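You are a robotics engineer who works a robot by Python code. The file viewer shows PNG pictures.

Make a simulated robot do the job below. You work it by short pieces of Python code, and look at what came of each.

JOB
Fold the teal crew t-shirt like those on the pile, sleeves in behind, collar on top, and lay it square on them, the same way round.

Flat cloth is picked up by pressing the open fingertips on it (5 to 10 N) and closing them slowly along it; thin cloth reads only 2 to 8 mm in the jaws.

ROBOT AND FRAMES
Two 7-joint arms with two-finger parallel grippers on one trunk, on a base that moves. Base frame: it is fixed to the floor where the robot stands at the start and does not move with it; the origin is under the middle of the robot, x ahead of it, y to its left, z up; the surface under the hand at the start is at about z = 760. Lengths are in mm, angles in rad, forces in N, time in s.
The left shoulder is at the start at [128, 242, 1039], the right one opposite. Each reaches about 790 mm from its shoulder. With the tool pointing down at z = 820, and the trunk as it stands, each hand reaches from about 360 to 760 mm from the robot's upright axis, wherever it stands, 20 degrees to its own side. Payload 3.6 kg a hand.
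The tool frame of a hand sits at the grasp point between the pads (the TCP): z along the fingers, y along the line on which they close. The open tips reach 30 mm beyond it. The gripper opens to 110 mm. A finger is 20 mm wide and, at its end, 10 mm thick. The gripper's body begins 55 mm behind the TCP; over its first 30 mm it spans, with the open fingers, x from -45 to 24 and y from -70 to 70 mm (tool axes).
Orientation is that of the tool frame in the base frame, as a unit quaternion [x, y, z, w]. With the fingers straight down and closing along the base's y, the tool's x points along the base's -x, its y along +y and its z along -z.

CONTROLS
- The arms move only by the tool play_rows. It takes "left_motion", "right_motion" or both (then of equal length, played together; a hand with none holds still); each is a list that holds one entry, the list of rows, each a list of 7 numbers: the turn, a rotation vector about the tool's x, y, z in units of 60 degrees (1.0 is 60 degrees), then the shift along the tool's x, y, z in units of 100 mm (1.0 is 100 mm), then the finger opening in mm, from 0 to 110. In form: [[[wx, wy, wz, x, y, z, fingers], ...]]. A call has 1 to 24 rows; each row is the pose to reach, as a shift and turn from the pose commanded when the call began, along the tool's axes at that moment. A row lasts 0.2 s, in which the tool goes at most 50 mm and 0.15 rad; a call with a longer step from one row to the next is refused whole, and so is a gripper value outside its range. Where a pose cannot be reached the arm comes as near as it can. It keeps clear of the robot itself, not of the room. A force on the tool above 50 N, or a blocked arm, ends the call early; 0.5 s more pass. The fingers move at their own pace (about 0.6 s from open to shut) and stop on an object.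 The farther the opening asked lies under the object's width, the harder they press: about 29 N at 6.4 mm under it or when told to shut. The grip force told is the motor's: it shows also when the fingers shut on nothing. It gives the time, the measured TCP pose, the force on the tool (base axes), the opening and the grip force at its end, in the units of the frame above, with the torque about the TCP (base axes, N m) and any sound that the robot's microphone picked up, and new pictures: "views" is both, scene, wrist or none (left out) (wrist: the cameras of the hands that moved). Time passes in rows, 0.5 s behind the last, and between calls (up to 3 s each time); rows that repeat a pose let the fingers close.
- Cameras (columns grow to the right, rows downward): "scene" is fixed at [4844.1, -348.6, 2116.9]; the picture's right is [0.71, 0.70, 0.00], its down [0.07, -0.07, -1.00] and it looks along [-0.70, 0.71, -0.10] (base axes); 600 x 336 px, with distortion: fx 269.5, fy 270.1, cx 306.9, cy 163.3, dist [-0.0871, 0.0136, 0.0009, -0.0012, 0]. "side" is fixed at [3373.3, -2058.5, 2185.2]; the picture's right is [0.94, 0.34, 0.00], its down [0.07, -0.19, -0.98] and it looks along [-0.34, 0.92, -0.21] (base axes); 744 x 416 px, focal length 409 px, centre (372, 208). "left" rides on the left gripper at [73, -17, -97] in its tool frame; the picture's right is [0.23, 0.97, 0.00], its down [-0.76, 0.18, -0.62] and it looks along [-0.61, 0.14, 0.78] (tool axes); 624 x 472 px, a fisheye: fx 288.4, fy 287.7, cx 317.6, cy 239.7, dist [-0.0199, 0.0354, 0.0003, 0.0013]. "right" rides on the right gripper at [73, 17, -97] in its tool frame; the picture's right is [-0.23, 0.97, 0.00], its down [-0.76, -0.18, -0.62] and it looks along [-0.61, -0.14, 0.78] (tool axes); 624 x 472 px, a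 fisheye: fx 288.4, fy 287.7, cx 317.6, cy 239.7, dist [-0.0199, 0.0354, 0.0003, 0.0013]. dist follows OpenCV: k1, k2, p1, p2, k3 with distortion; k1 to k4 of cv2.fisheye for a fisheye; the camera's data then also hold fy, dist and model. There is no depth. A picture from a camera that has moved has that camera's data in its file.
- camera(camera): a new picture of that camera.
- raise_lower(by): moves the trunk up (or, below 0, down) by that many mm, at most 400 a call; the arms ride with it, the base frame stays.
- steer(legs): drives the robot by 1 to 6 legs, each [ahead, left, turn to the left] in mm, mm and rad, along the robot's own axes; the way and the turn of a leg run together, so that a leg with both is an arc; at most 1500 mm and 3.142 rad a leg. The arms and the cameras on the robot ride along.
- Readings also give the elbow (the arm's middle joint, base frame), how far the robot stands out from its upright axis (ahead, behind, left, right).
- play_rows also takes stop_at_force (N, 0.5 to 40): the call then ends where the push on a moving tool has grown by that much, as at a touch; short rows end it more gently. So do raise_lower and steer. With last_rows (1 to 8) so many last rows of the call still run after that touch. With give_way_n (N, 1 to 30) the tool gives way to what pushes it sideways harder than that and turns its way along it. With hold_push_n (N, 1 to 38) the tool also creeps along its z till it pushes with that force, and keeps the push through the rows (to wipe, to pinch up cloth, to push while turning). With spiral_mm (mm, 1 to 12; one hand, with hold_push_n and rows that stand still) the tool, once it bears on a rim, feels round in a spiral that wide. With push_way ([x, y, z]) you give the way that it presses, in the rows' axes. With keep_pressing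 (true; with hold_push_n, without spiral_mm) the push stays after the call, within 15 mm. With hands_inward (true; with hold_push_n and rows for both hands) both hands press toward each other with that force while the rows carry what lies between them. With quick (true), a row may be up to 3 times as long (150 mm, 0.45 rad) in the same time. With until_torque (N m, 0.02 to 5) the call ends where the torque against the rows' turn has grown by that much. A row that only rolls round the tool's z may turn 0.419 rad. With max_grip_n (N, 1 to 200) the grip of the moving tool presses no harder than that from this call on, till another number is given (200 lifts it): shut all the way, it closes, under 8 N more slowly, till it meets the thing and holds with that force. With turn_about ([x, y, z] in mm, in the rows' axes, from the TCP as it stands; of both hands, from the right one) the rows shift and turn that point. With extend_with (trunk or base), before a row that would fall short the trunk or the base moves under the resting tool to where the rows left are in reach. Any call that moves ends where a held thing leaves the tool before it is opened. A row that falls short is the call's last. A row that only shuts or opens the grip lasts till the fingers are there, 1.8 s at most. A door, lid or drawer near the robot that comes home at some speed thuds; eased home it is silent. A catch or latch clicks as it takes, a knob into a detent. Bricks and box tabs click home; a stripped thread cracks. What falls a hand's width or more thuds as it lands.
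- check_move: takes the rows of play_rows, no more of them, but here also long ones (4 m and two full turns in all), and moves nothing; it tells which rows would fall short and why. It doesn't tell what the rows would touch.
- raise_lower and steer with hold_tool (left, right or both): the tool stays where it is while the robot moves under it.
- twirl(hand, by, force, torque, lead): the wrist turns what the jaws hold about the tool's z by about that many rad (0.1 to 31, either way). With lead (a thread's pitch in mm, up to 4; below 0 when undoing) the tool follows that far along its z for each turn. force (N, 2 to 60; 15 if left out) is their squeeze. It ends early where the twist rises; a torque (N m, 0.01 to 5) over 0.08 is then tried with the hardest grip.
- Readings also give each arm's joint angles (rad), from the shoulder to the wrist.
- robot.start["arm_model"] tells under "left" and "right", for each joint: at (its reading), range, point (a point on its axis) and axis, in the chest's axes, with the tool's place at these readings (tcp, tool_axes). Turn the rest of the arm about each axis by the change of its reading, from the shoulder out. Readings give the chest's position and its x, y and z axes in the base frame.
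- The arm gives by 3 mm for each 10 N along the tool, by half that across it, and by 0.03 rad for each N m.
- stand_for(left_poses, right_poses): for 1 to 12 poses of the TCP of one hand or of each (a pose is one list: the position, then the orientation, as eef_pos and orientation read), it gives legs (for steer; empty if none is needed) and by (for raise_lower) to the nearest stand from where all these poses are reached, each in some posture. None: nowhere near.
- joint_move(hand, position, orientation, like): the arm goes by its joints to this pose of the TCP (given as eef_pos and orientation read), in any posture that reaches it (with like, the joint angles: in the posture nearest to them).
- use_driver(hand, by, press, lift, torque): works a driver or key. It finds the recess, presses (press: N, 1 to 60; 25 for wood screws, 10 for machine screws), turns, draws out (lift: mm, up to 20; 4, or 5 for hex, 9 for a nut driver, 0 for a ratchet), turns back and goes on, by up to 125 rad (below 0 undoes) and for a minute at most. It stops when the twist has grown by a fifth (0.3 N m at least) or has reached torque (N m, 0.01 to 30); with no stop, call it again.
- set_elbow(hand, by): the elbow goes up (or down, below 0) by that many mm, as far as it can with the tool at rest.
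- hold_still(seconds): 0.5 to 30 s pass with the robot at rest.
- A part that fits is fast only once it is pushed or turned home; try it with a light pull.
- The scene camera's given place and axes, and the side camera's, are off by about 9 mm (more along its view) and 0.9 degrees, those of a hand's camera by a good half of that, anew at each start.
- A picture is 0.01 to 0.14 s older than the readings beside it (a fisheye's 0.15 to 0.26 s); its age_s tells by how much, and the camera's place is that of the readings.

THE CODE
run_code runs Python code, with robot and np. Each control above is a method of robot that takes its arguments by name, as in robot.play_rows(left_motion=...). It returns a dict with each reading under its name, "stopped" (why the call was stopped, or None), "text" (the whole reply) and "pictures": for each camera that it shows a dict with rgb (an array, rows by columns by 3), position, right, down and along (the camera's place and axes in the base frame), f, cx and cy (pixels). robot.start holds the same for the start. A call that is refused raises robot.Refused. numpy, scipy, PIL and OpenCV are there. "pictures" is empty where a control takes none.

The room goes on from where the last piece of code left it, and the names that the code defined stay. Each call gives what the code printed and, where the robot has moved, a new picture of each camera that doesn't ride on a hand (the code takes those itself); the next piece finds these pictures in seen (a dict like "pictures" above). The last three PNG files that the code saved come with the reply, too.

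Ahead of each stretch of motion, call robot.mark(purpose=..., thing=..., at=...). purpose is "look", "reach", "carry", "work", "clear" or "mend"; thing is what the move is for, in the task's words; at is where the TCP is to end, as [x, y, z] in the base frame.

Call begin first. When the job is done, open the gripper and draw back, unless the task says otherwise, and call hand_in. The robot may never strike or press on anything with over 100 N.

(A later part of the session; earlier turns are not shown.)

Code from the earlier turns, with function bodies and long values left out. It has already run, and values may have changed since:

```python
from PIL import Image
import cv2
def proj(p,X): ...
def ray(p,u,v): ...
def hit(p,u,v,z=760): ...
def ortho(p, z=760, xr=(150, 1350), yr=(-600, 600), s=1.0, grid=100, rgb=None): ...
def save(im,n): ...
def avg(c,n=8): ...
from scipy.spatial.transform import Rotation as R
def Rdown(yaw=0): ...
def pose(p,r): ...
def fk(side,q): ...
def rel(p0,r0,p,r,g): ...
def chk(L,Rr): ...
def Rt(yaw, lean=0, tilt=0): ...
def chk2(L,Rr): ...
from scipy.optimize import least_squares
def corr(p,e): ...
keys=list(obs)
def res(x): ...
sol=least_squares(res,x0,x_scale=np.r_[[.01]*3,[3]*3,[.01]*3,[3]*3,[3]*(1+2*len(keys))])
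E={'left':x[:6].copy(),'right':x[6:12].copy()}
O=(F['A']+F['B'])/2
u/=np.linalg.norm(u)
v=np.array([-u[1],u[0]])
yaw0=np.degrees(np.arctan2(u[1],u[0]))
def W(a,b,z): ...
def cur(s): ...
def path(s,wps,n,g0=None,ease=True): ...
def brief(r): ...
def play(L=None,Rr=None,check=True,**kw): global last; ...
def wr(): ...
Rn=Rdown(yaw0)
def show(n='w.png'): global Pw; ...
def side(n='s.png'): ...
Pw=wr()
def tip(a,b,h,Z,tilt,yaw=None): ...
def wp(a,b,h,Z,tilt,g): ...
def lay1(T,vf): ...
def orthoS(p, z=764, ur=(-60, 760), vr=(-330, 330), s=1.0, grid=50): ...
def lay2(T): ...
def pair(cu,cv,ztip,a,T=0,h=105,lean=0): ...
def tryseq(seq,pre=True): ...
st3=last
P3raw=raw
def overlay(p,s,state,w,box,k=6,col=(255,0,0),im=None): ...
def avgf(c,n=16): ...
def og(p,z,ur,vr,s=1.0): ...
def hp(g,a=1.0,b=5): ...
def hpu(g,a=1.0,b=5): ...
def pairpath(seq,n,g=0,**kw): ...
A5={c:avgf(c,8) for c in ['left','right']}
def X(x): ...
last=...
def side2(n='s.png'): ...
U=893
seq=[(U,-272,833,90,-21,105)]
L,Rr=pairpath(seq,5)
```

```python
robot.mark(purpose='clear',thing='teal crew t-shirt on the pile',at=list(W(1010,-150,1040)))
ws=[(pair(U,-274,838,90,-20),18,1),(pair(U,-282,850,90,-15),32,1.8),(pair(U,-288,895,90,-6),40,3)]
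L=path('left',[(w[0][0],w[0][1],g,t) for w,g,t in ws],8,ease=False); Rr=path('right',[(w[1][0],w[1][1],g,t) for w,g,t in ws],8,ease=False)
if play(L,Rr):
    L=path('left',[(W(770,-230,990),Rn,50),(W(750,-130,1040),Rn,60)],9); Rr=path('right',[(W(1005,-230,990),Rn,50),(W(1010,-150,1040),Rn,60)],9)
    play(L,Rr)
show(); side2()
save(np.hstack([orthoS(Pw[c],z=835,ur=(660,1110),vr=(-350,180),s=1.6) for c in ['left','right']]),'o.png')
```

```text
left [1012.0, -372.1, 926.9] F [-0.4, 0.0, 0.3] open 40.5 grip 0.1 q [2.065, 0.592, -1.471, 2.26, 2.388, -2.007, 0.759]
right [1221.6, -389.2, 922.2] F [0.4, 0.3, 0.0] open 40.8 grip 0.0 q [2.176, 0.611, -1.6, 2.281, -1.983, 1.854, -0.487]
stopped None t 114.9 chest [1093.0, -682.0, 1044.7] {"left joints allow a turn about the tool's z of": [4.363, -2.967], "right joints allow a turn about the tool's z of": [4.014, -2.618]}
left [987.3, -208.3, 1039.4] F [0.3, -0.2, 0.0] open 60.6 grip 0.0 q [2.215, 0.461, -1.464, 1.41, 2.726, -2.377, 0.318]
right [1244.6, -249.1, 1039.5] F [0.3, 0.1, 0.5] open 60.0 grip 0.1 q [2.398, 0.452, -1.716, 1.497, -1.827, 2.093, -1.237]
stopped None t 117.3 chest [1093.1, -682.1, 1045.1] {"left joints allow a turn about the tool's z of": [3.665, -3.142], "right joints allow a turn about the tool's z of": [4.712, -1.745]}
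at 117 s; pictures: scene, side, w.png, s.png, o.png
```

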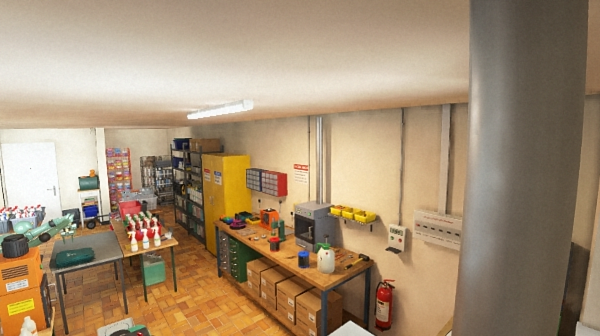

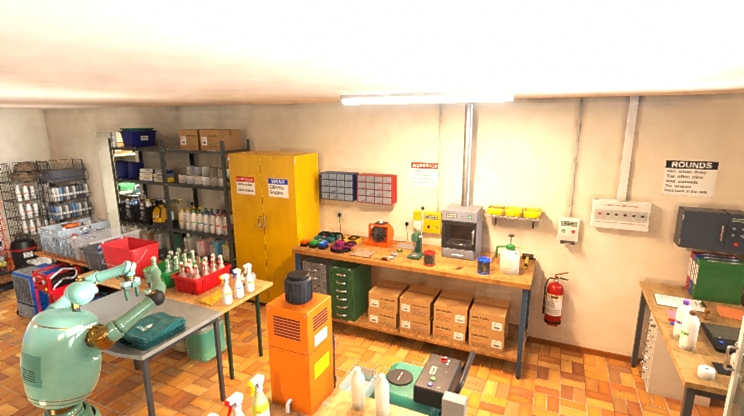

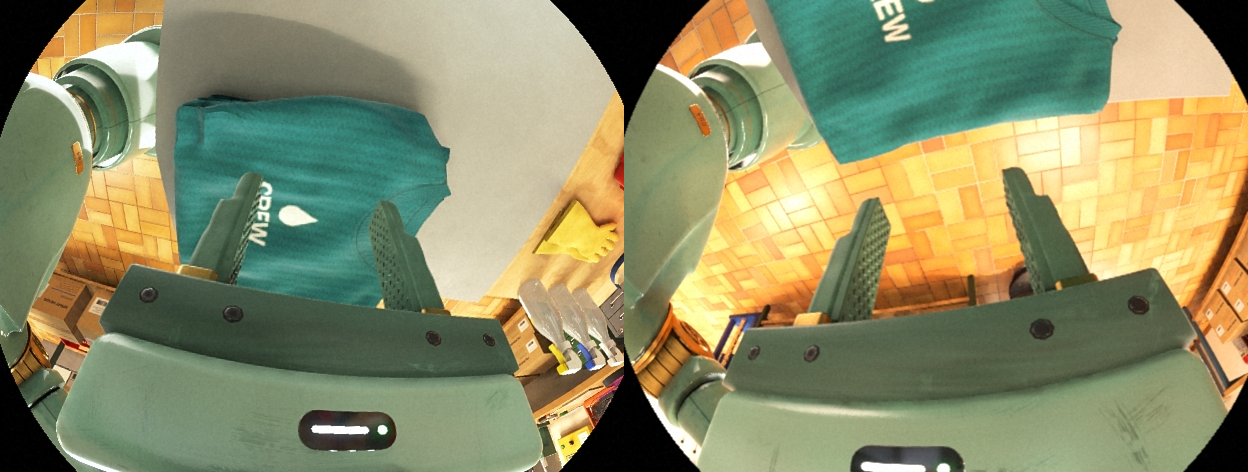

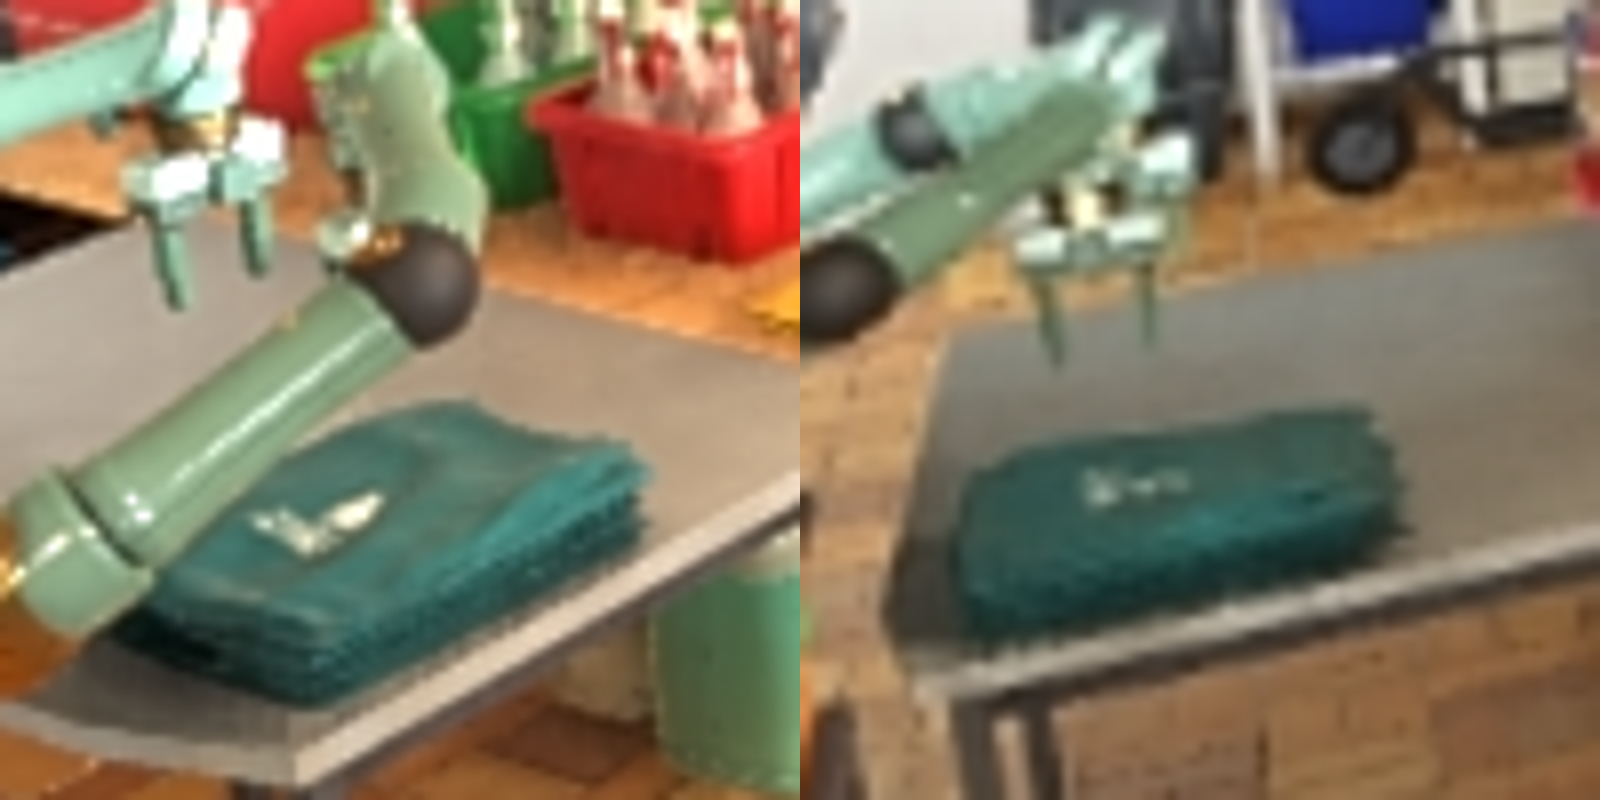

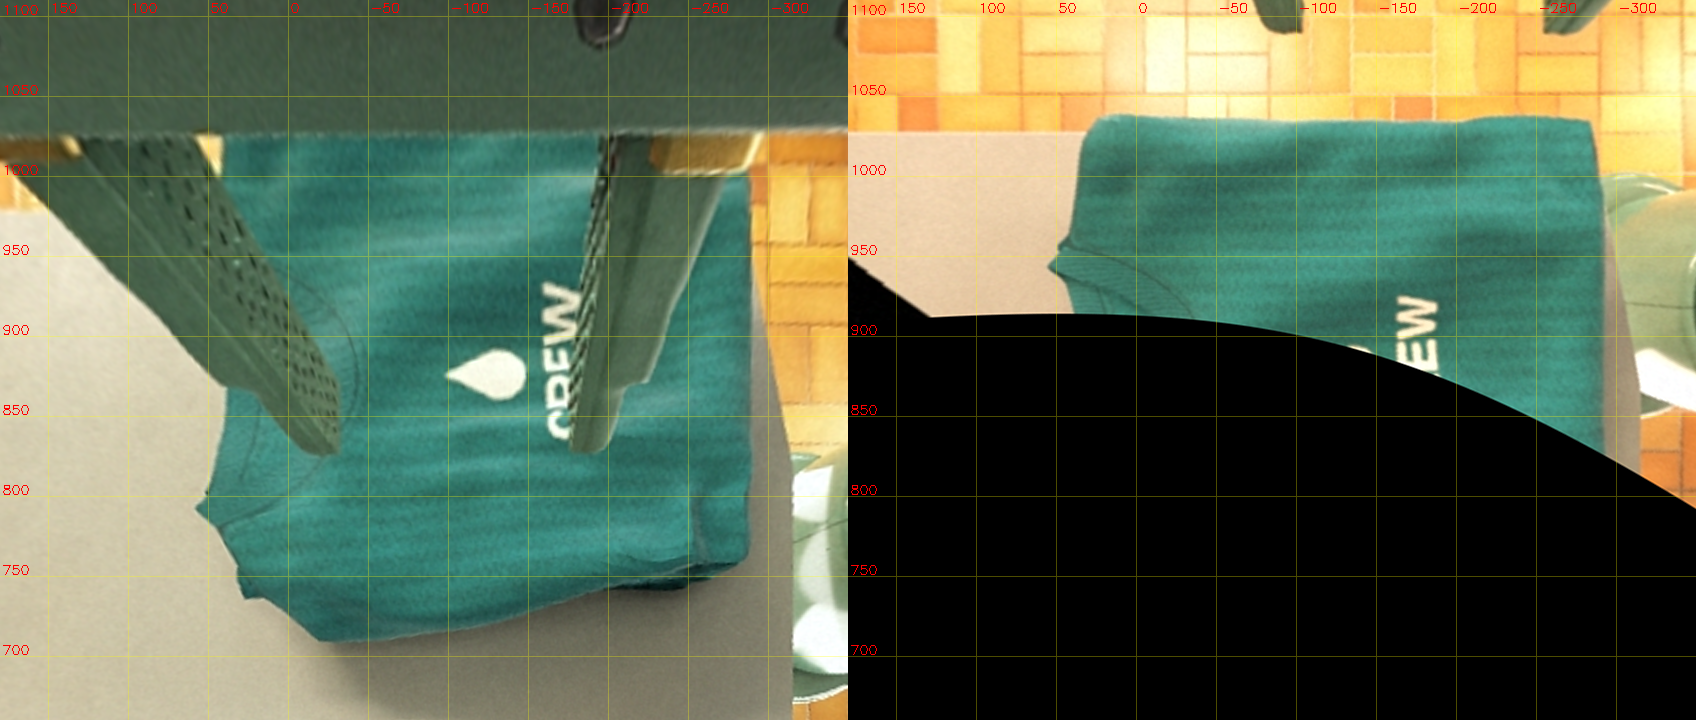

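```python
A6={c:avgf(c,16) for c in ['left','right']}; st6=last
def enh(a,g=1.6):
    a=a.astype(np.float32); b=cv2.GaussianBlur(a,(0,0),12); return np.clip((a-b)*g+b*1.25,0,255).astype(np.uint8)
im=cv2.resize(A6['left']['rgb'][75:255,250:470],None,fx=7,fy=7,interpolation=cv2.INTER_CUBIC)
save(enh(im),'z.png')
s=avg('side',24); c=avg('scene',24)
a=np.array(Image.fromarray(s['rgb'][302:358,112:196]).resize((1008,672),Image.BICUBIC))
b=np.array(Image.fromarray(c['rgb'][240:276,50:104]).resize((1008,672),Image.BICUBIC))
save(np.hstack([enh(a),enh(b)]),'s.png')
```

```text
at 117 s; pictures: z.png
```

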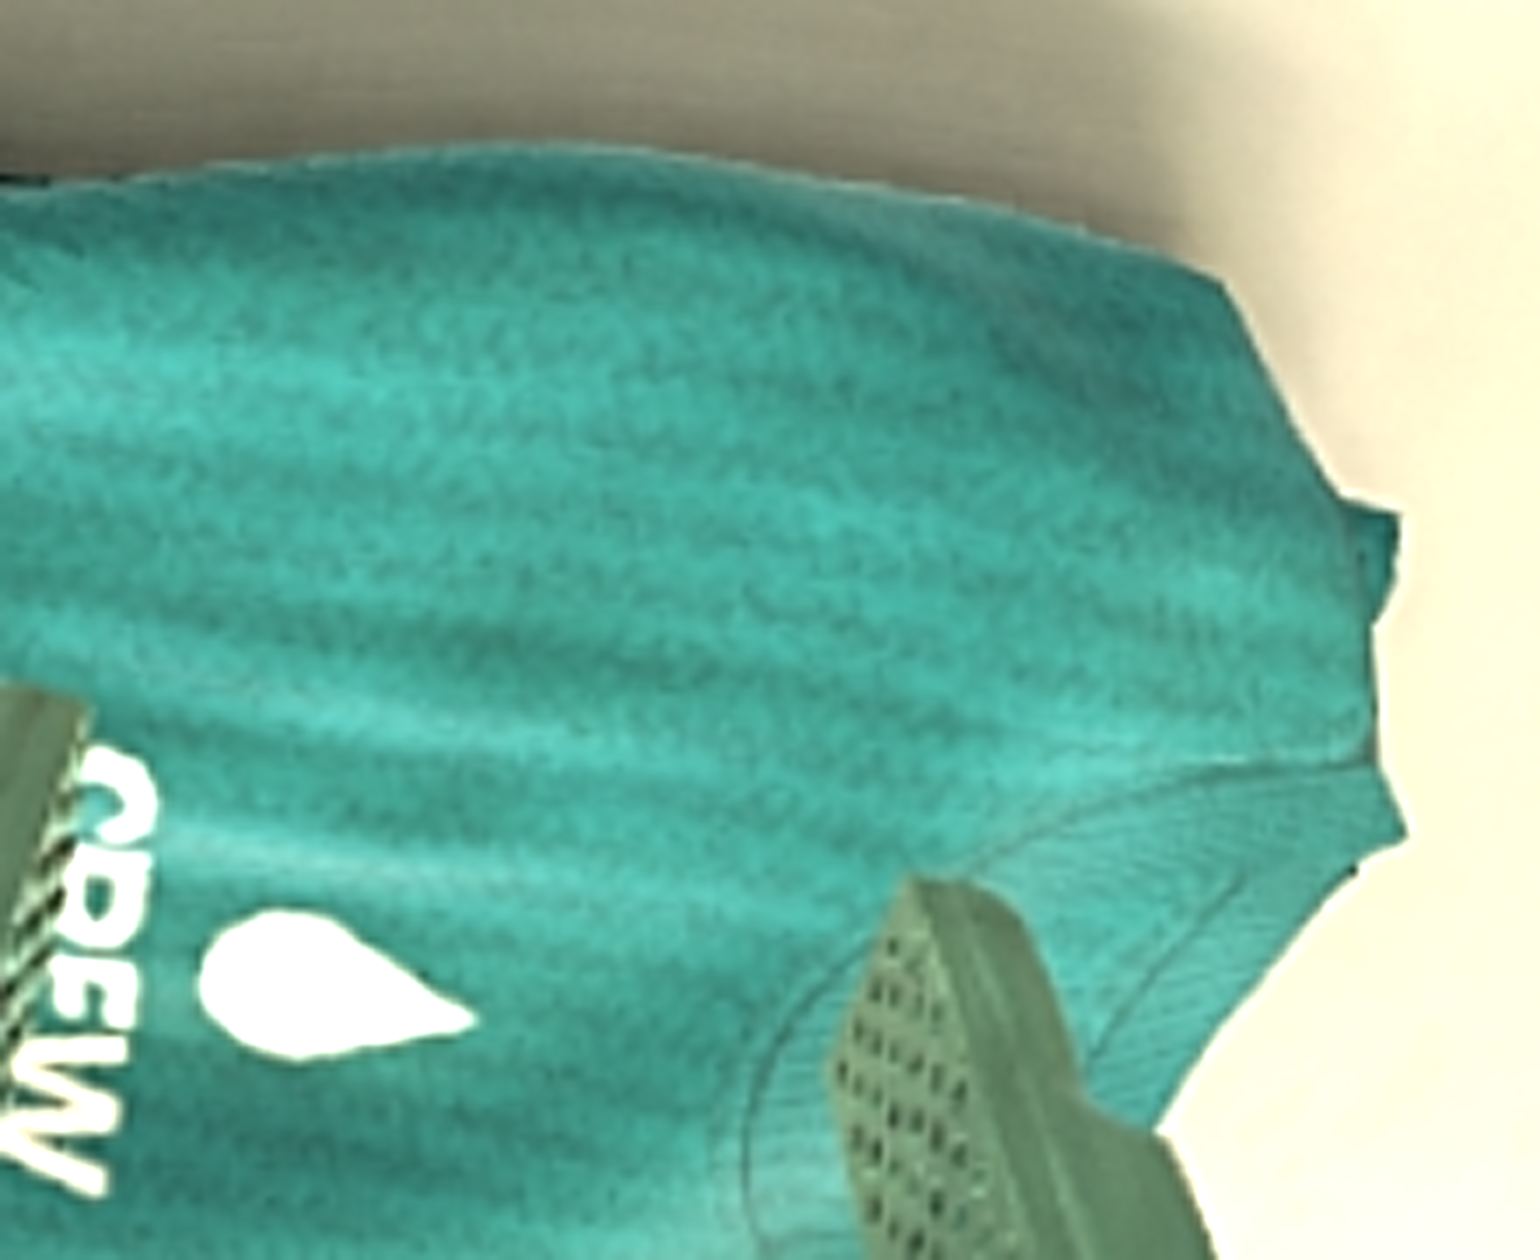

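```python
U3=np.r_[u,0]; V3=np.r_[v,0]; Z3=np.array([0,0,1.])
def Rside(psi,phi,roll=0):
    d=np.cos(np.radians(phi))*(np.cos(np.radians(psi))*U3-np.sin(np.radians(psi))*V3)-np.sin(np.radians(phi))*Z3
    x=np.cross(Z3,d); x/=np.linalg.norm(x); y=np.cross(d,x)
    return R.from_matrix(np.array([x,y,d]).T)*R.from_euler('z',roll,degrees=True)
def tp(a,b,z,r): return W(a,b,z)-r.apply([0,0,30]),r
import re
def tryL(ps,off=(0,0)):
    p0,r0=cur('left'); o=off[0]*U3+off[1]*V3
    t=robot.check_move(left_motion=[[rel(p0,r0,p-o,r,40) for p,r in ps]])['text']
    return re.sub(r'; with extend_with[^)]*\)',')',t.replace(' (1 is at the shoulder)',''))
for psi,phi in [(10,15),(20,15),(30,15),(30,25),(40,25)]:
    r=Rside(psi,phi)
    print(psi,phi,tryL([tp(660,0,960,Rside(psi,55)),tp(690,40,860,r),tp(735,10,830,r),tp(770,25,850,r)],off=(-120,110)))
print(robot.stand_for(left_poses=[pose(*tp(770,25,850,Rside(45,20))),pose(*tp(690,60,860,Rside(45,20)))])['text'])
fl=ortho(corr(A6['right'],E['right']),z=0,xr=(1000,3000),yr=(-1600,1000),s=0.35,grid=200,rgb=A6['right']['rgb'].astype(np.uint8))
fl2=ortho(corr(A5['left'],E['left']),z=0,xr=(1000,3000),yr=(-1600,1000),s=0.35,grid=200)
save(np.hstack([fl,fl2]),'f.png')
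```

```text
10 15 every row is in reach
20 15 every row is in reach
30 15 left hand would fall short: row 2, 3, 4 (row 2: joint 5 at its end; short by 24.0 mm and 0.157 rad; the last pose is in reach with the trunk moved by -100.0 mm)
30 25 left hand would fall short: row 2 (row 2: the arm is stretched; short by 12.0 mm and 0.052 rad; another posture of the arm reaches the last pose)
40 25 left hand would fall short: row 1, 2, 3, 4 (row 1: joint 5 at its end; short by 4.0 mm and 0.175 rad; the last pose is in reach with the trunk moved by -150.0 mm)
legs: [[675.0, -375.0, 0.0]]
by: -100.0
at 117 s; pictures: scene, side, f.png
```

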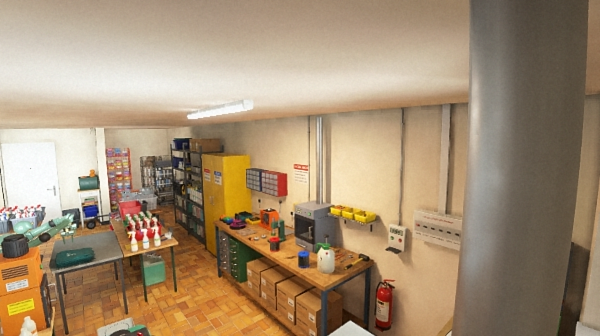

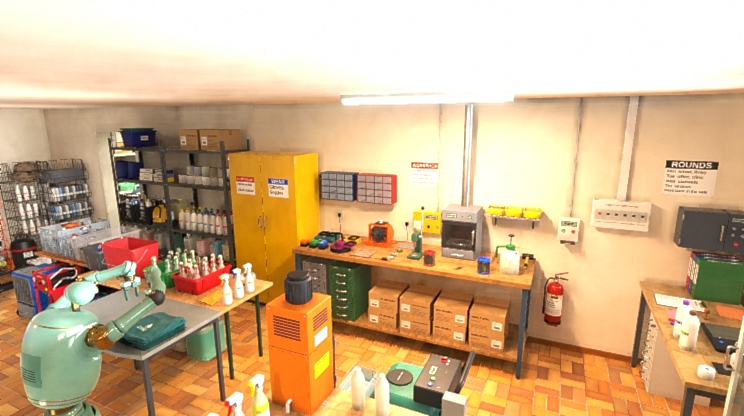

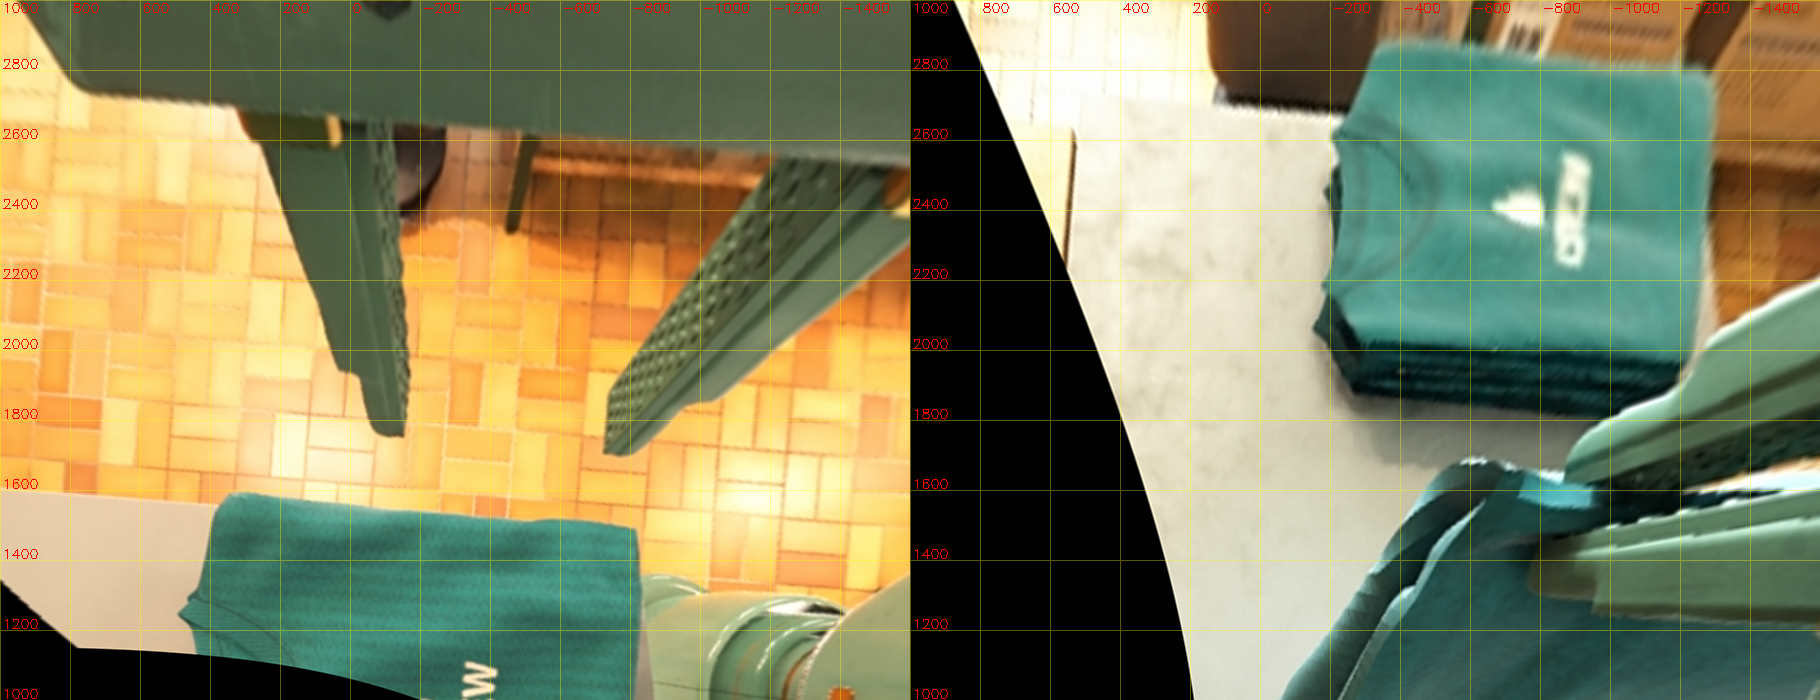

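```python
rb=np.array(last['robot x, y, heading']); 
def equiv(p,r,st_=(1330,-130)):
    c=W(st_[0],st_[1],0); hd=np.radians(yaw0+180); Rz=R.from_euler('z',rb[2]-hd)
    return Rz.apply(p-c)+np.r_[rb[:2],0], Rz*r
def tryR(ps,st_=(1330,-130),eq=True):
    p0,r0=cur('right')
    t=robot.check_move(right_motion=[[rel(p0,r0,*(equiv(p,r,st_) if eq else (p,r)),40) for p,r in ps]])['text']
    return re.sub(r'; with extend_with[^)]*\)',')',t.replace(' (1 is at the shoulder)',''))
p0,r0=cur('right')
for roll in [0,180]:
  for phi in [12,22]:
    r=Rside(90,phi,roll)
    print(roll,phi,tryR([tp(770,120,930,Rside(90,50,roll)),tp(760,110,860,r),tp(760,5,840,r),tp(770,0,900,r),tp(890,-100,1050,Rside(90,phi+15,roll)),tp(760,15,845,r),tp(760,90,850,r)]))
print(np.degrees((r0.inv()*equiv(*tp(760,110,860,Rside(90,15,0)))[1]).magnitude()),np.degrees((r0.inv()*equiv(*tp(760,110,860,Rside(90,15,180)))[1]).magnitude()))
```

```text
0 12 right hand would fall short: row 1, 2, 3, 4, 6, 7 (row 1: joint 7 at its end; short by 7.0 mm and 0.07 rad; another posture of the arm reaches the last pose)
0 22 right hand would fall short: row 1, 2, 3, 4, 6, 7 (row 1: joint 7 at its end; short by 7.0 mm and 0.07 rad; another posture of the arm reaches the last pose)
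180 12 every row is in reach
180 22 every row is in reach
112.06833763904436 111.55176796704623
at 117 s; pictures: scene, side
```

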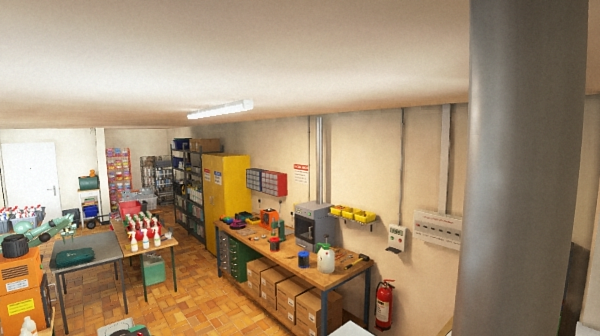

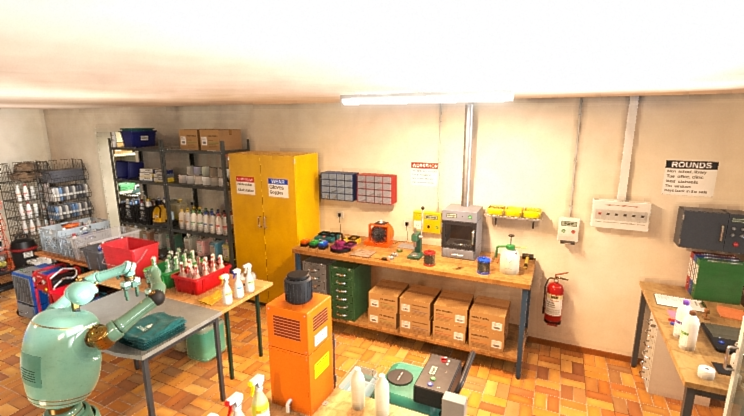

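```python
robot.mark(purpose='mend',thing='teal crew t-shirt, rolled-out shoulder fold',at=list(W(760,40,850)))
last=robot.steer(legs=[[0,-180,0],[0,-600,1.56],[122,-187,0]]); brief(last); print(last['robot x, y, heading'],last['left_elbow'],last['right_elbow'])
rb=np.array(last['robot x, y, heading']); print((rb[:2]-O)@u,(rb[:2]-O)@v)
show(); side()
A7={c:avgf(c,8) for c in ['left','right']}; st7=last
save(np.hstack([orthoS(Pw[c],z=838,ur=(640,1110),vr=(-350,180),s=1.6) for c in ['left','right']]),'o.png')
```

```text
left [1003.2, -319.4, 1040.0] F [0.2, 0.3, 0.3] open 60.6 grip 0.0 q [2.217, 0.461, -1.466, 1.41, 2.726, -2.377, 0.318]
right [1058.0, -64.6, 1039.9] F [0.0, 0.3, 0.4] open 60.0 grip 0.0 q [2.4, 0.452, -1.716, 1.496, -1.827, 2.093, -1.237]
stopped None t 125.2 chest [1482.0, -239.7, 1045.0] {'cut short': 'leg 2'}
[1591.4, -252.9, 3.017] [1147.1, -555.1, 1138.9] [1254.1, 144.1, 1182.0]
1356.2342641549715 -126.57558991667598
at 125 s; pictures: scene, side, w.png, s.png, o.png
```

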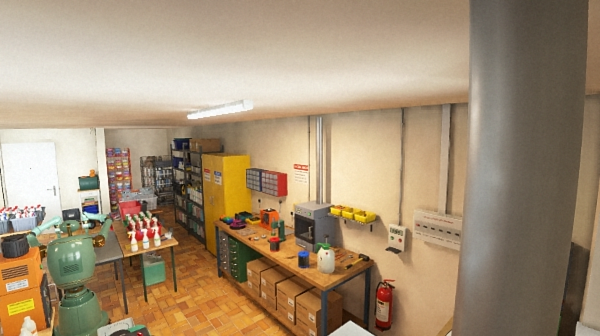

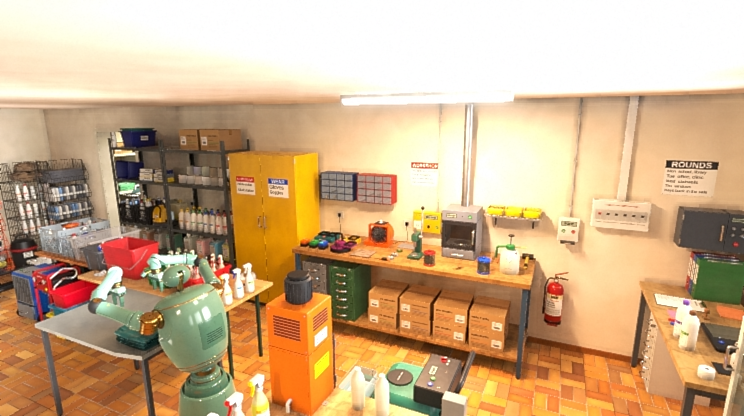

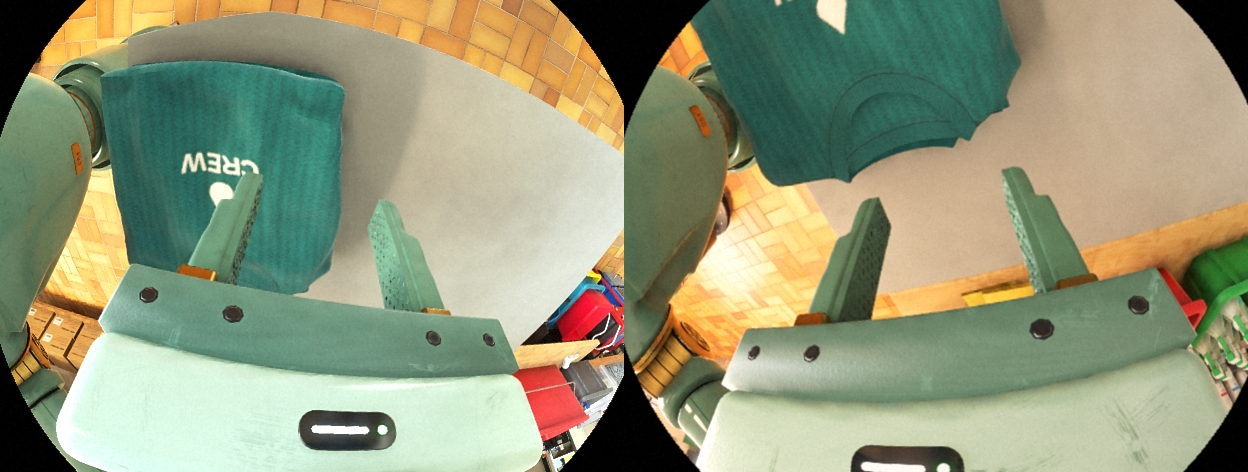

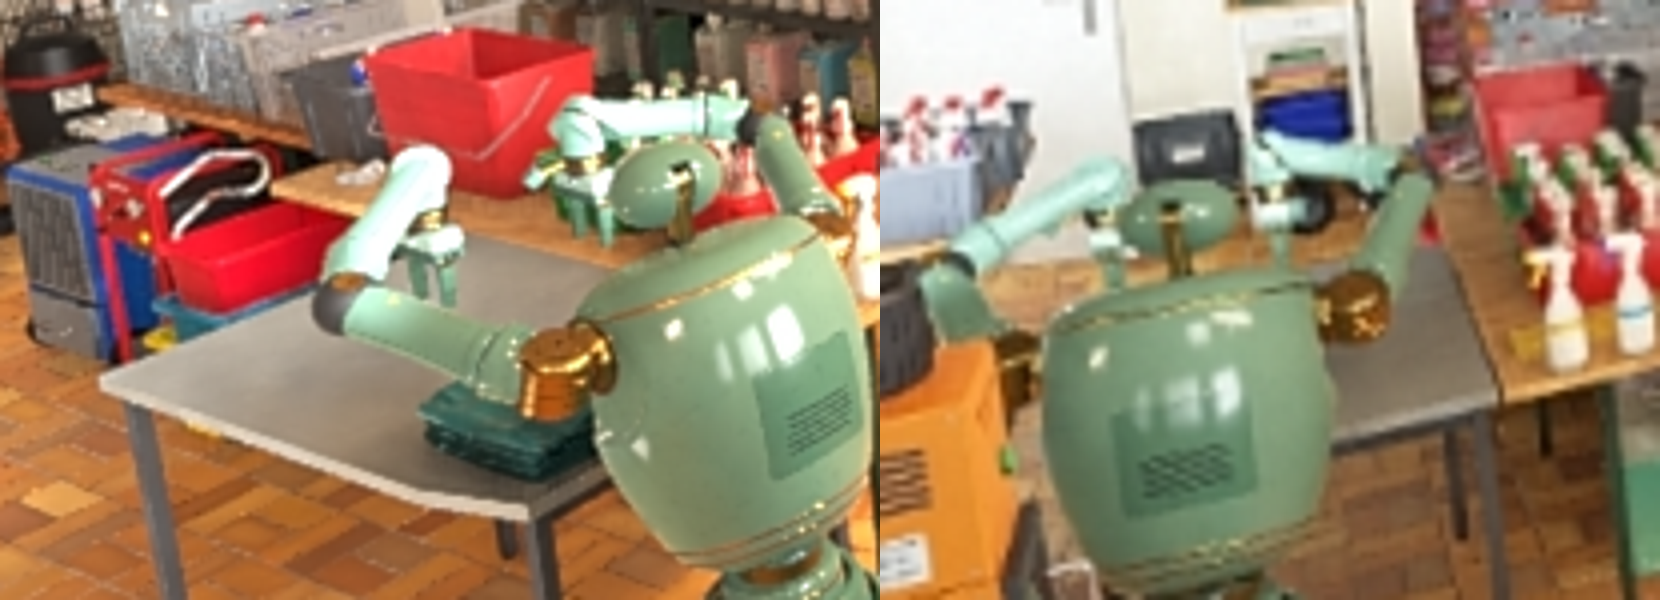

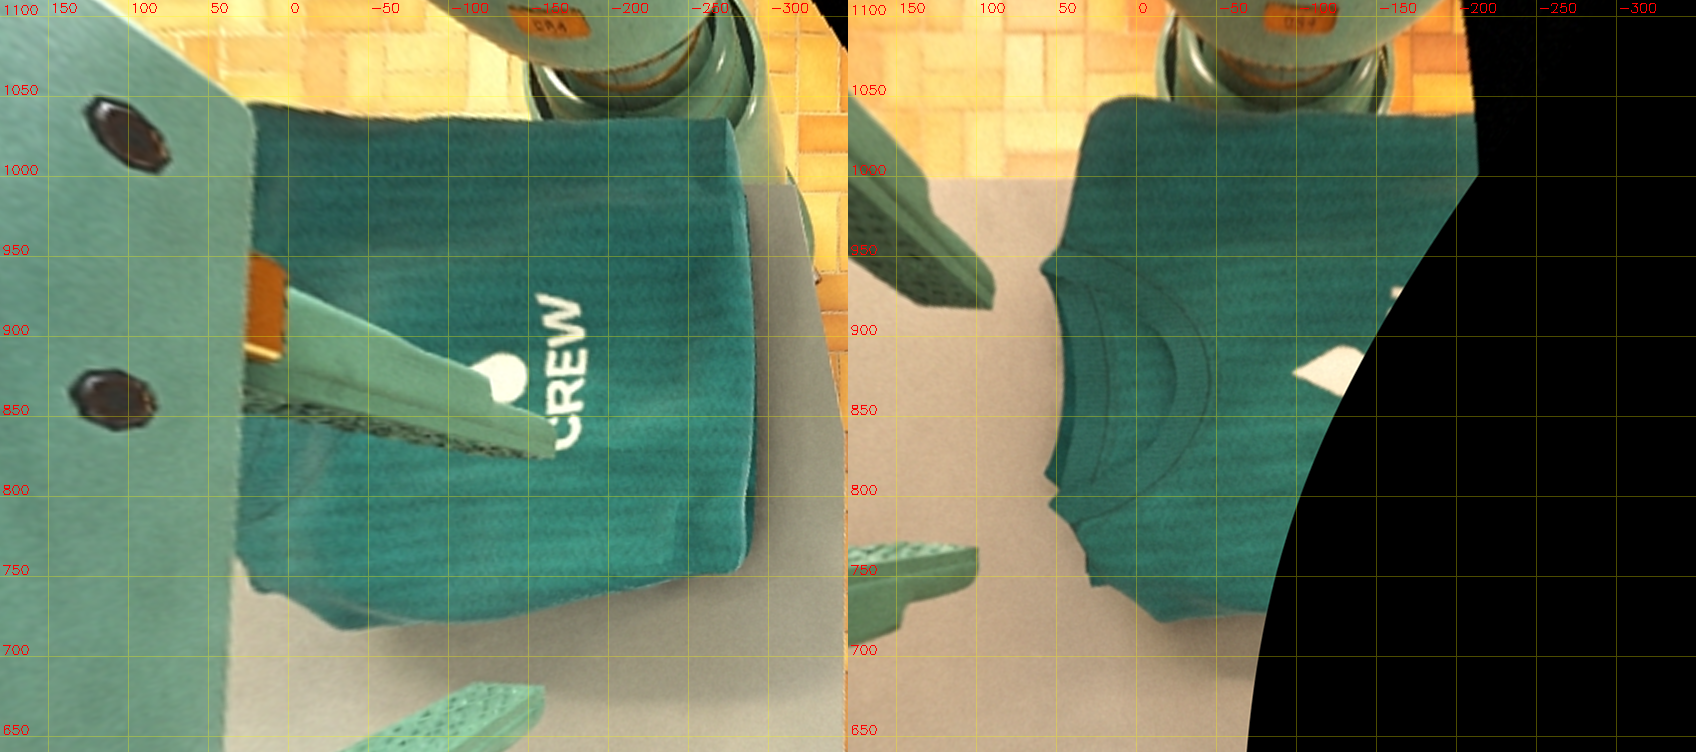

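```python
def wpR(a,b,z,phi,g,psi=90,roll=180): p,r=tp(a,b,z,Rside(psi,phi,roll)); return (p,r,g)
Rr=path('right',[wpR(775,110,950,52,45),wpR(755,100,858,15,30)],20)
play(None,Rr); print(last['right_elbow']); show()
Image.fromarray(Pw['right']['rgb']).rotate(90,expand=True).resize((1180,1560),Image.BICUBIC).save('z.png')
```

```text
left [1003.3, -319.5, 1040.0] F [0.0, 0.1, 0.6] open 60.6 grip 0.1 q [2.217, 0.461, -1.466, 1.41, 2.726, -2.377, 0.318]
right [1012.6, 49.2, 865.8] F [0.1, 0.5, 1.4] open 30.0 grip 0.0 q [1.435, 0.855, -1.211, 1.159, -0.988, 1.588, -0.513]
stopped None t 129.7 chest [1482.0, -239.8, 1045.0] {"right joints allow a turn about the tool's z of": [4.014, -2.443]}
[1315.0, 243.9, 952.0]
at 130 s; pictures: scene, side, w.png, z.png
```

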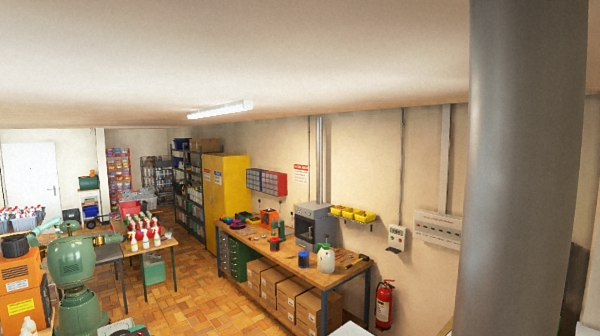

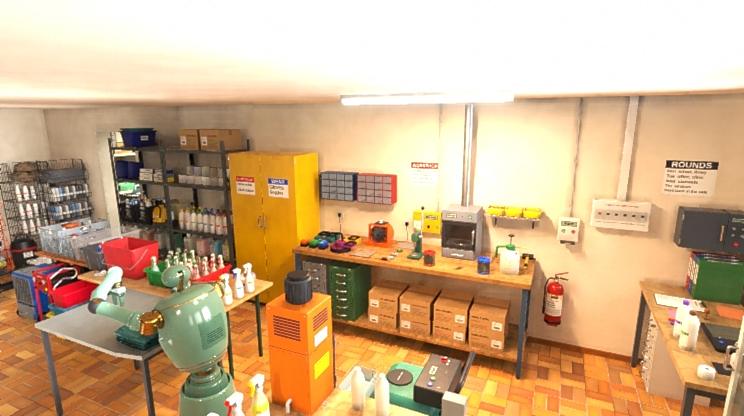

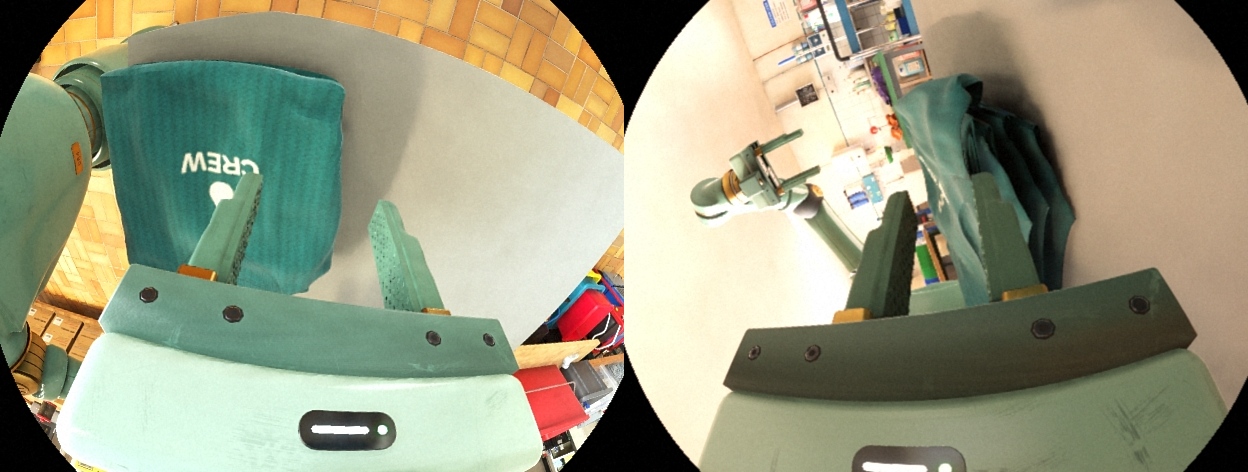

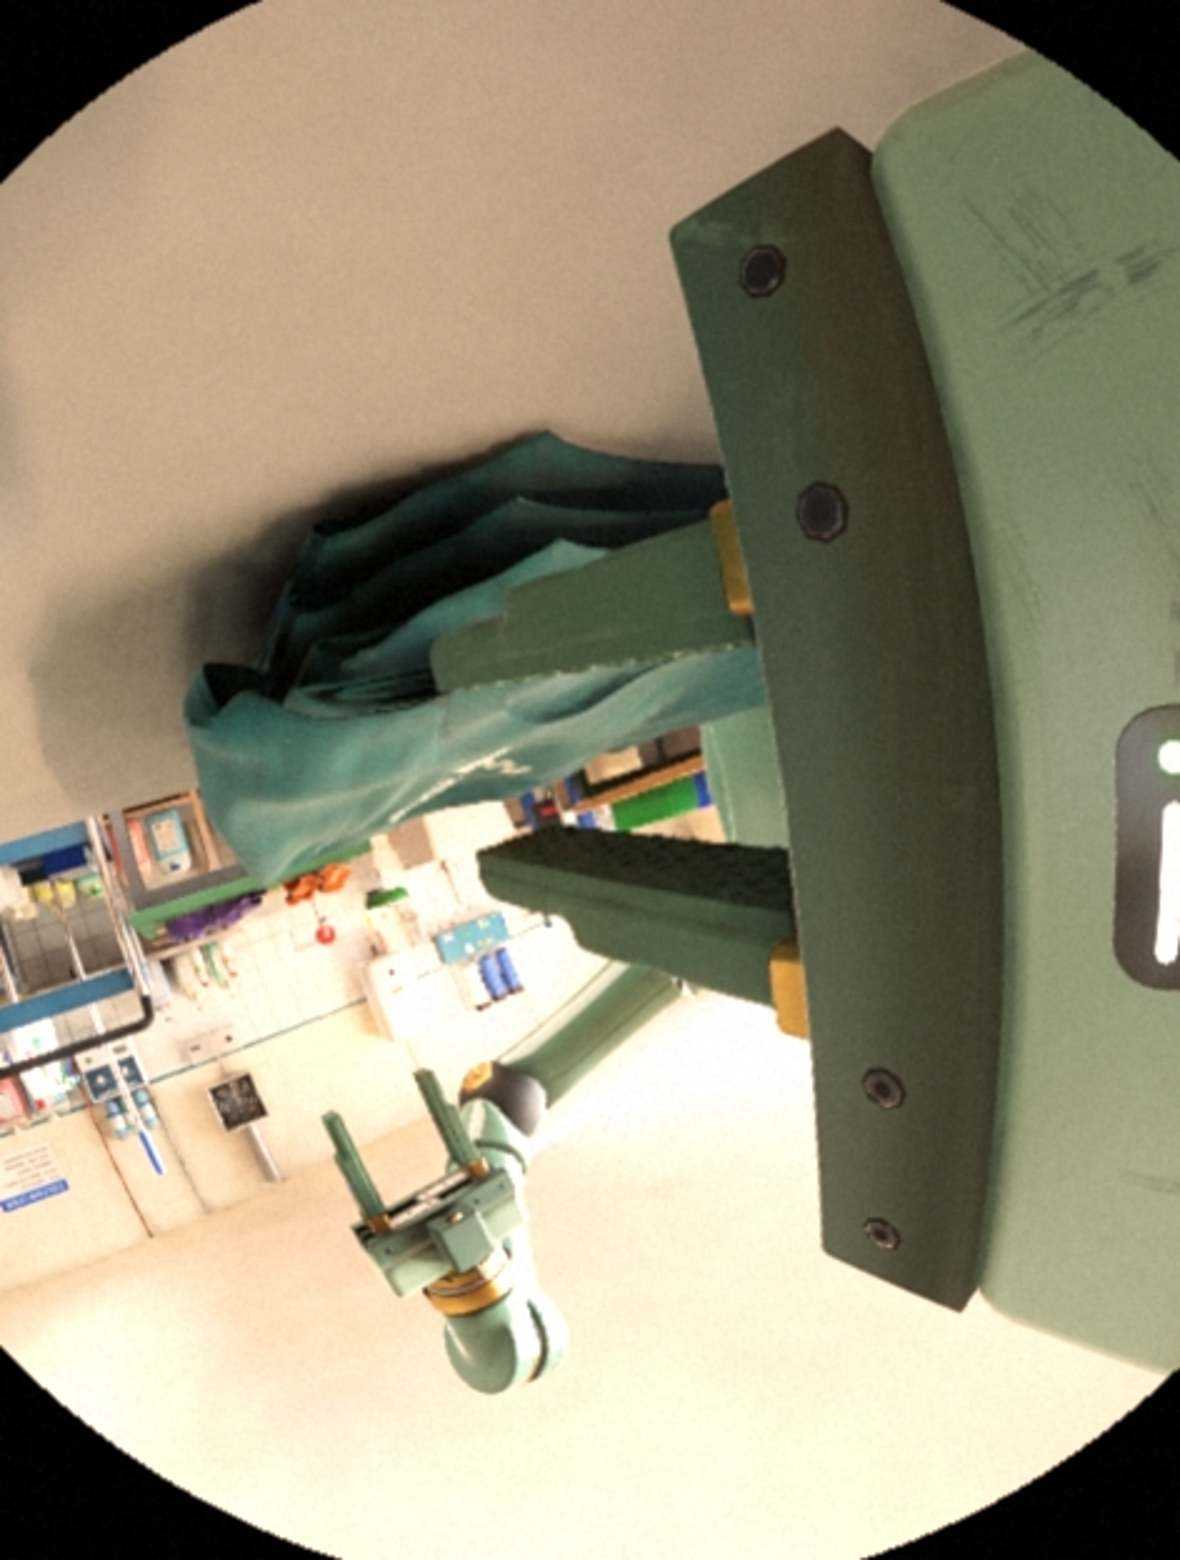

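```python
fo=[([10,-29.25,30],(256.5,196.2)),([10,29.25,30],(375.7,169.2)),([-10,-29.25,30],(267.8,227.0))]
p3=np.array(st3['right_eef_pos']); r3=R.from_quat(st3['right_orientation'])
def res2(x):
    out=list(res(x)*np.r_[np.full(len(sol.fun)-13,0.4),np.ones(13)])
    pc=corr(P3raw['right'],x[6:12])
    for q,uv in fo: out+=list((proj(pc,p3+r3.apply(q))-uv)/0.5)
    return np.array(out)
s2=least_squares(res2,sol.x,x_scale=np.r_[[.01]*3,[3]*3,[.01]*3,[3]*3,[3]*(1+2*len(keys))])
print(s2.x[:13].round(4),(s2.fun[-6:]*.5).round(1)); E['right']=s2.x[6:12].copy()
def vert(p,vv,ur=(680,860),zr=(770,890),s=8,grid=10,gain=1.5):
    us=np.arange(ur[0],ur[1],1/s); zs=np.arange(zr[1],zr[0],-1/s); Z,A=np.meshgrid(zs,us,indexing='ij')
    X=np.concatenate([O+A[...,None]*u+vv*v,Z[...,None]],-1)
    uv=proj(p,X).astype(np.float32); im=cv2.remap(np.ascontiguousarray(p['rgb'].astype(np.float32)),uv[...,0],uv[...,1],cv2.INTER_CUBIC)
    im=(255*(np.clip(im,0,255)/255)**(1/gain)).astype(np.uint8); ov=im.copy()
    for a in range(ur[0],ur[1],grid): cv2.line(ov,((a-ur[0])*s,0),((a-ur[0])*s,im.shape[0]),(255,255,0),1)
    for z in range(zr[0],zr[1],grid): cv2.line(ov,(0,(zr[1]-z)*s),(im.shape[1],(zr[1]-z)*s),(255,255,0),1)
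    im=cv2.addWeighted(im,0.8,ov,0.2,0)
    for a in range(ur[0],ur[1],grid): cv2.putText(im,str(a),((a-ur[0])*s+2,12),0,0.45,(255,0,0),1)
    for z in range(zr[0],zr[1],grid): cv2.putText(im,str(z),(2,(zr[1]-z)*s-2),0,0.45,(255,0,0),1)
    return im
A8=avgf('right',24); st8=last; p8=corr(A8,E['right'])
print((p8['position'][:2]-O)@u,(p8['position'][:2]-O)@v,p8['position'][2])
save(vert(p8,25),'z.png')
```

```text
[ 4.400000e-03  7.300000e-03 -1.040000e-02 -2.688000e-01 -1.739000e+00
  2.136100e+00 -7.600000e-03 -1.460000e-02  9.300000e-03  7.455000e-01
 -1.887000e+00  7.096900e+00  7.598875e+02] [-0.9 -0.6 -0.3  0.1  1.4  0.4]
685.8804654469442 220.46327369112768 872.7829543182102
at 130 s; pictures: z.png
```

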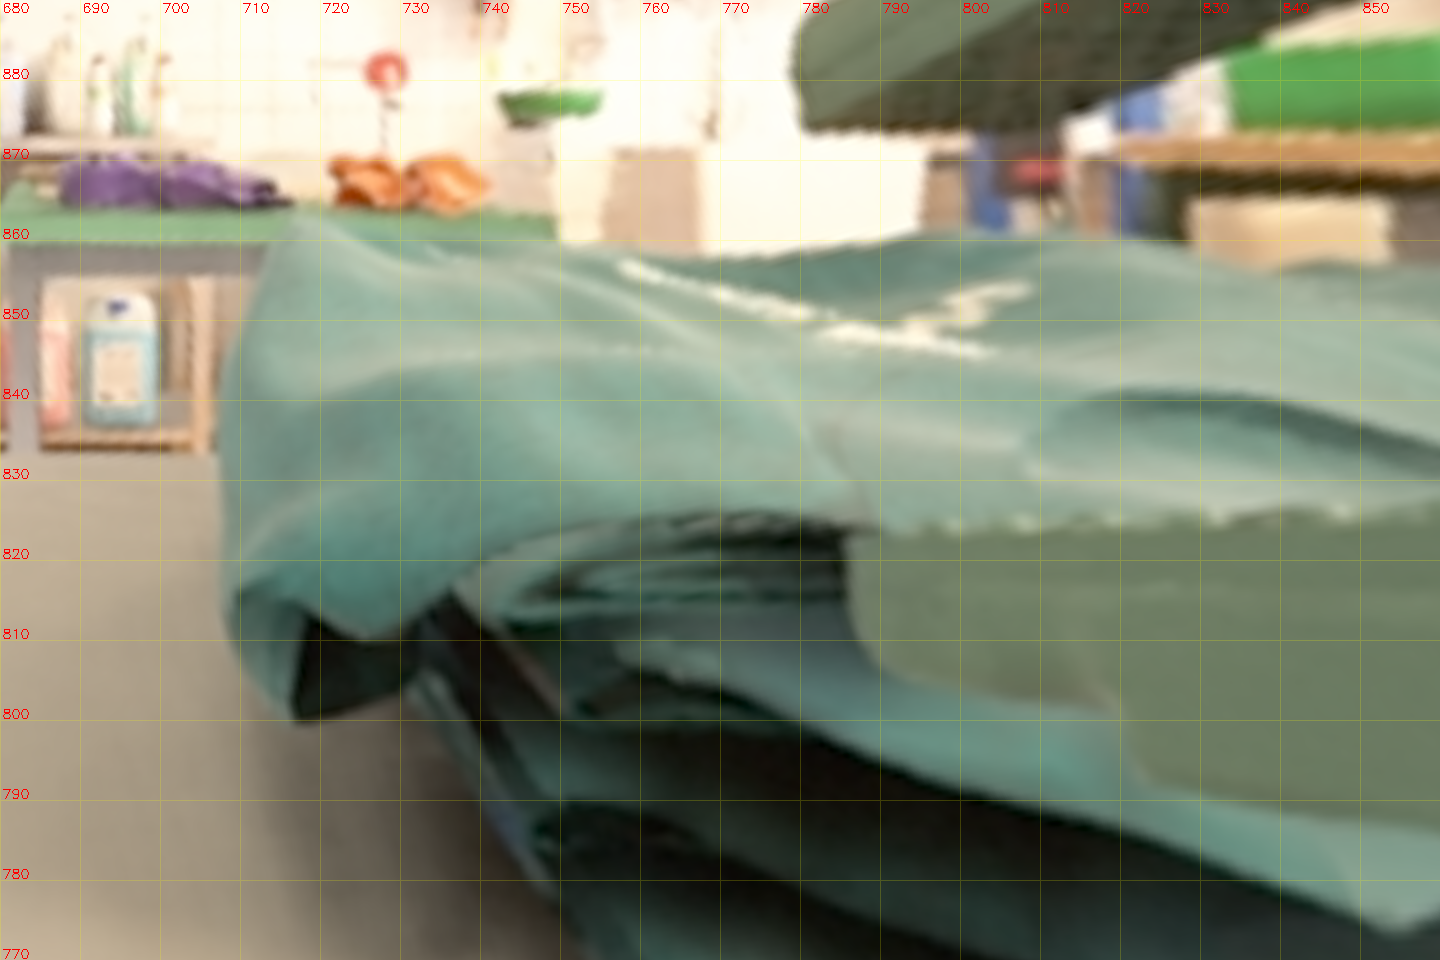

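```python
Rr=path('right',[wpR(730,75,832,17,38),wpR(722,42,818,17,40)],7)
play(None,Rr,stop_at_force=6); print(last['right_elbow'])
def look(vv=10,n='z.png',ur=(670,830),zr=(765,885)):
    global p8
    p8=corr(avgf('right',16),E['right']); save(vert(p8,vv,ur=ur,zr=zr),n)
    p,r=cur('right'); t=p+r.apply([0,0,30]); print('tips',round((t[:2]-O)@u,1),round((t[:2]-O)@v,1),t[2].round(1),'cam',round((p8['position'][:2]-O)@u),round((p8['position'][:2]-O)@v),p8['position'][2].round())
look(); show()
```

```text
left [1003.1, -319.6, 1039.9] F [0.2, 0.0, 0.5] open 60.6 grip 0.0 q [2.217, 0.461, -1.466, 1.41, 2.726, -2.377, 0.318]
right [974.7, -5.9, 826.2] F [0.2, 0.5, 1.3] open 39.9 grip 0.1 q [1.435, 0.648, -1.241, 0.983, -1.033, 1.534, -0.52]
stopped None t 133.3 chest [1481.8, -239.9, 1045.0] {"right joints allow a turn about the tool's z of": [4.014, -2.443]}
[1273.1, 197.0, 934.1]
tips 722.0 41.8 817.5 cam 652 162 835.0
at 133 s; pictures: scene, side, z.png, w.png
```

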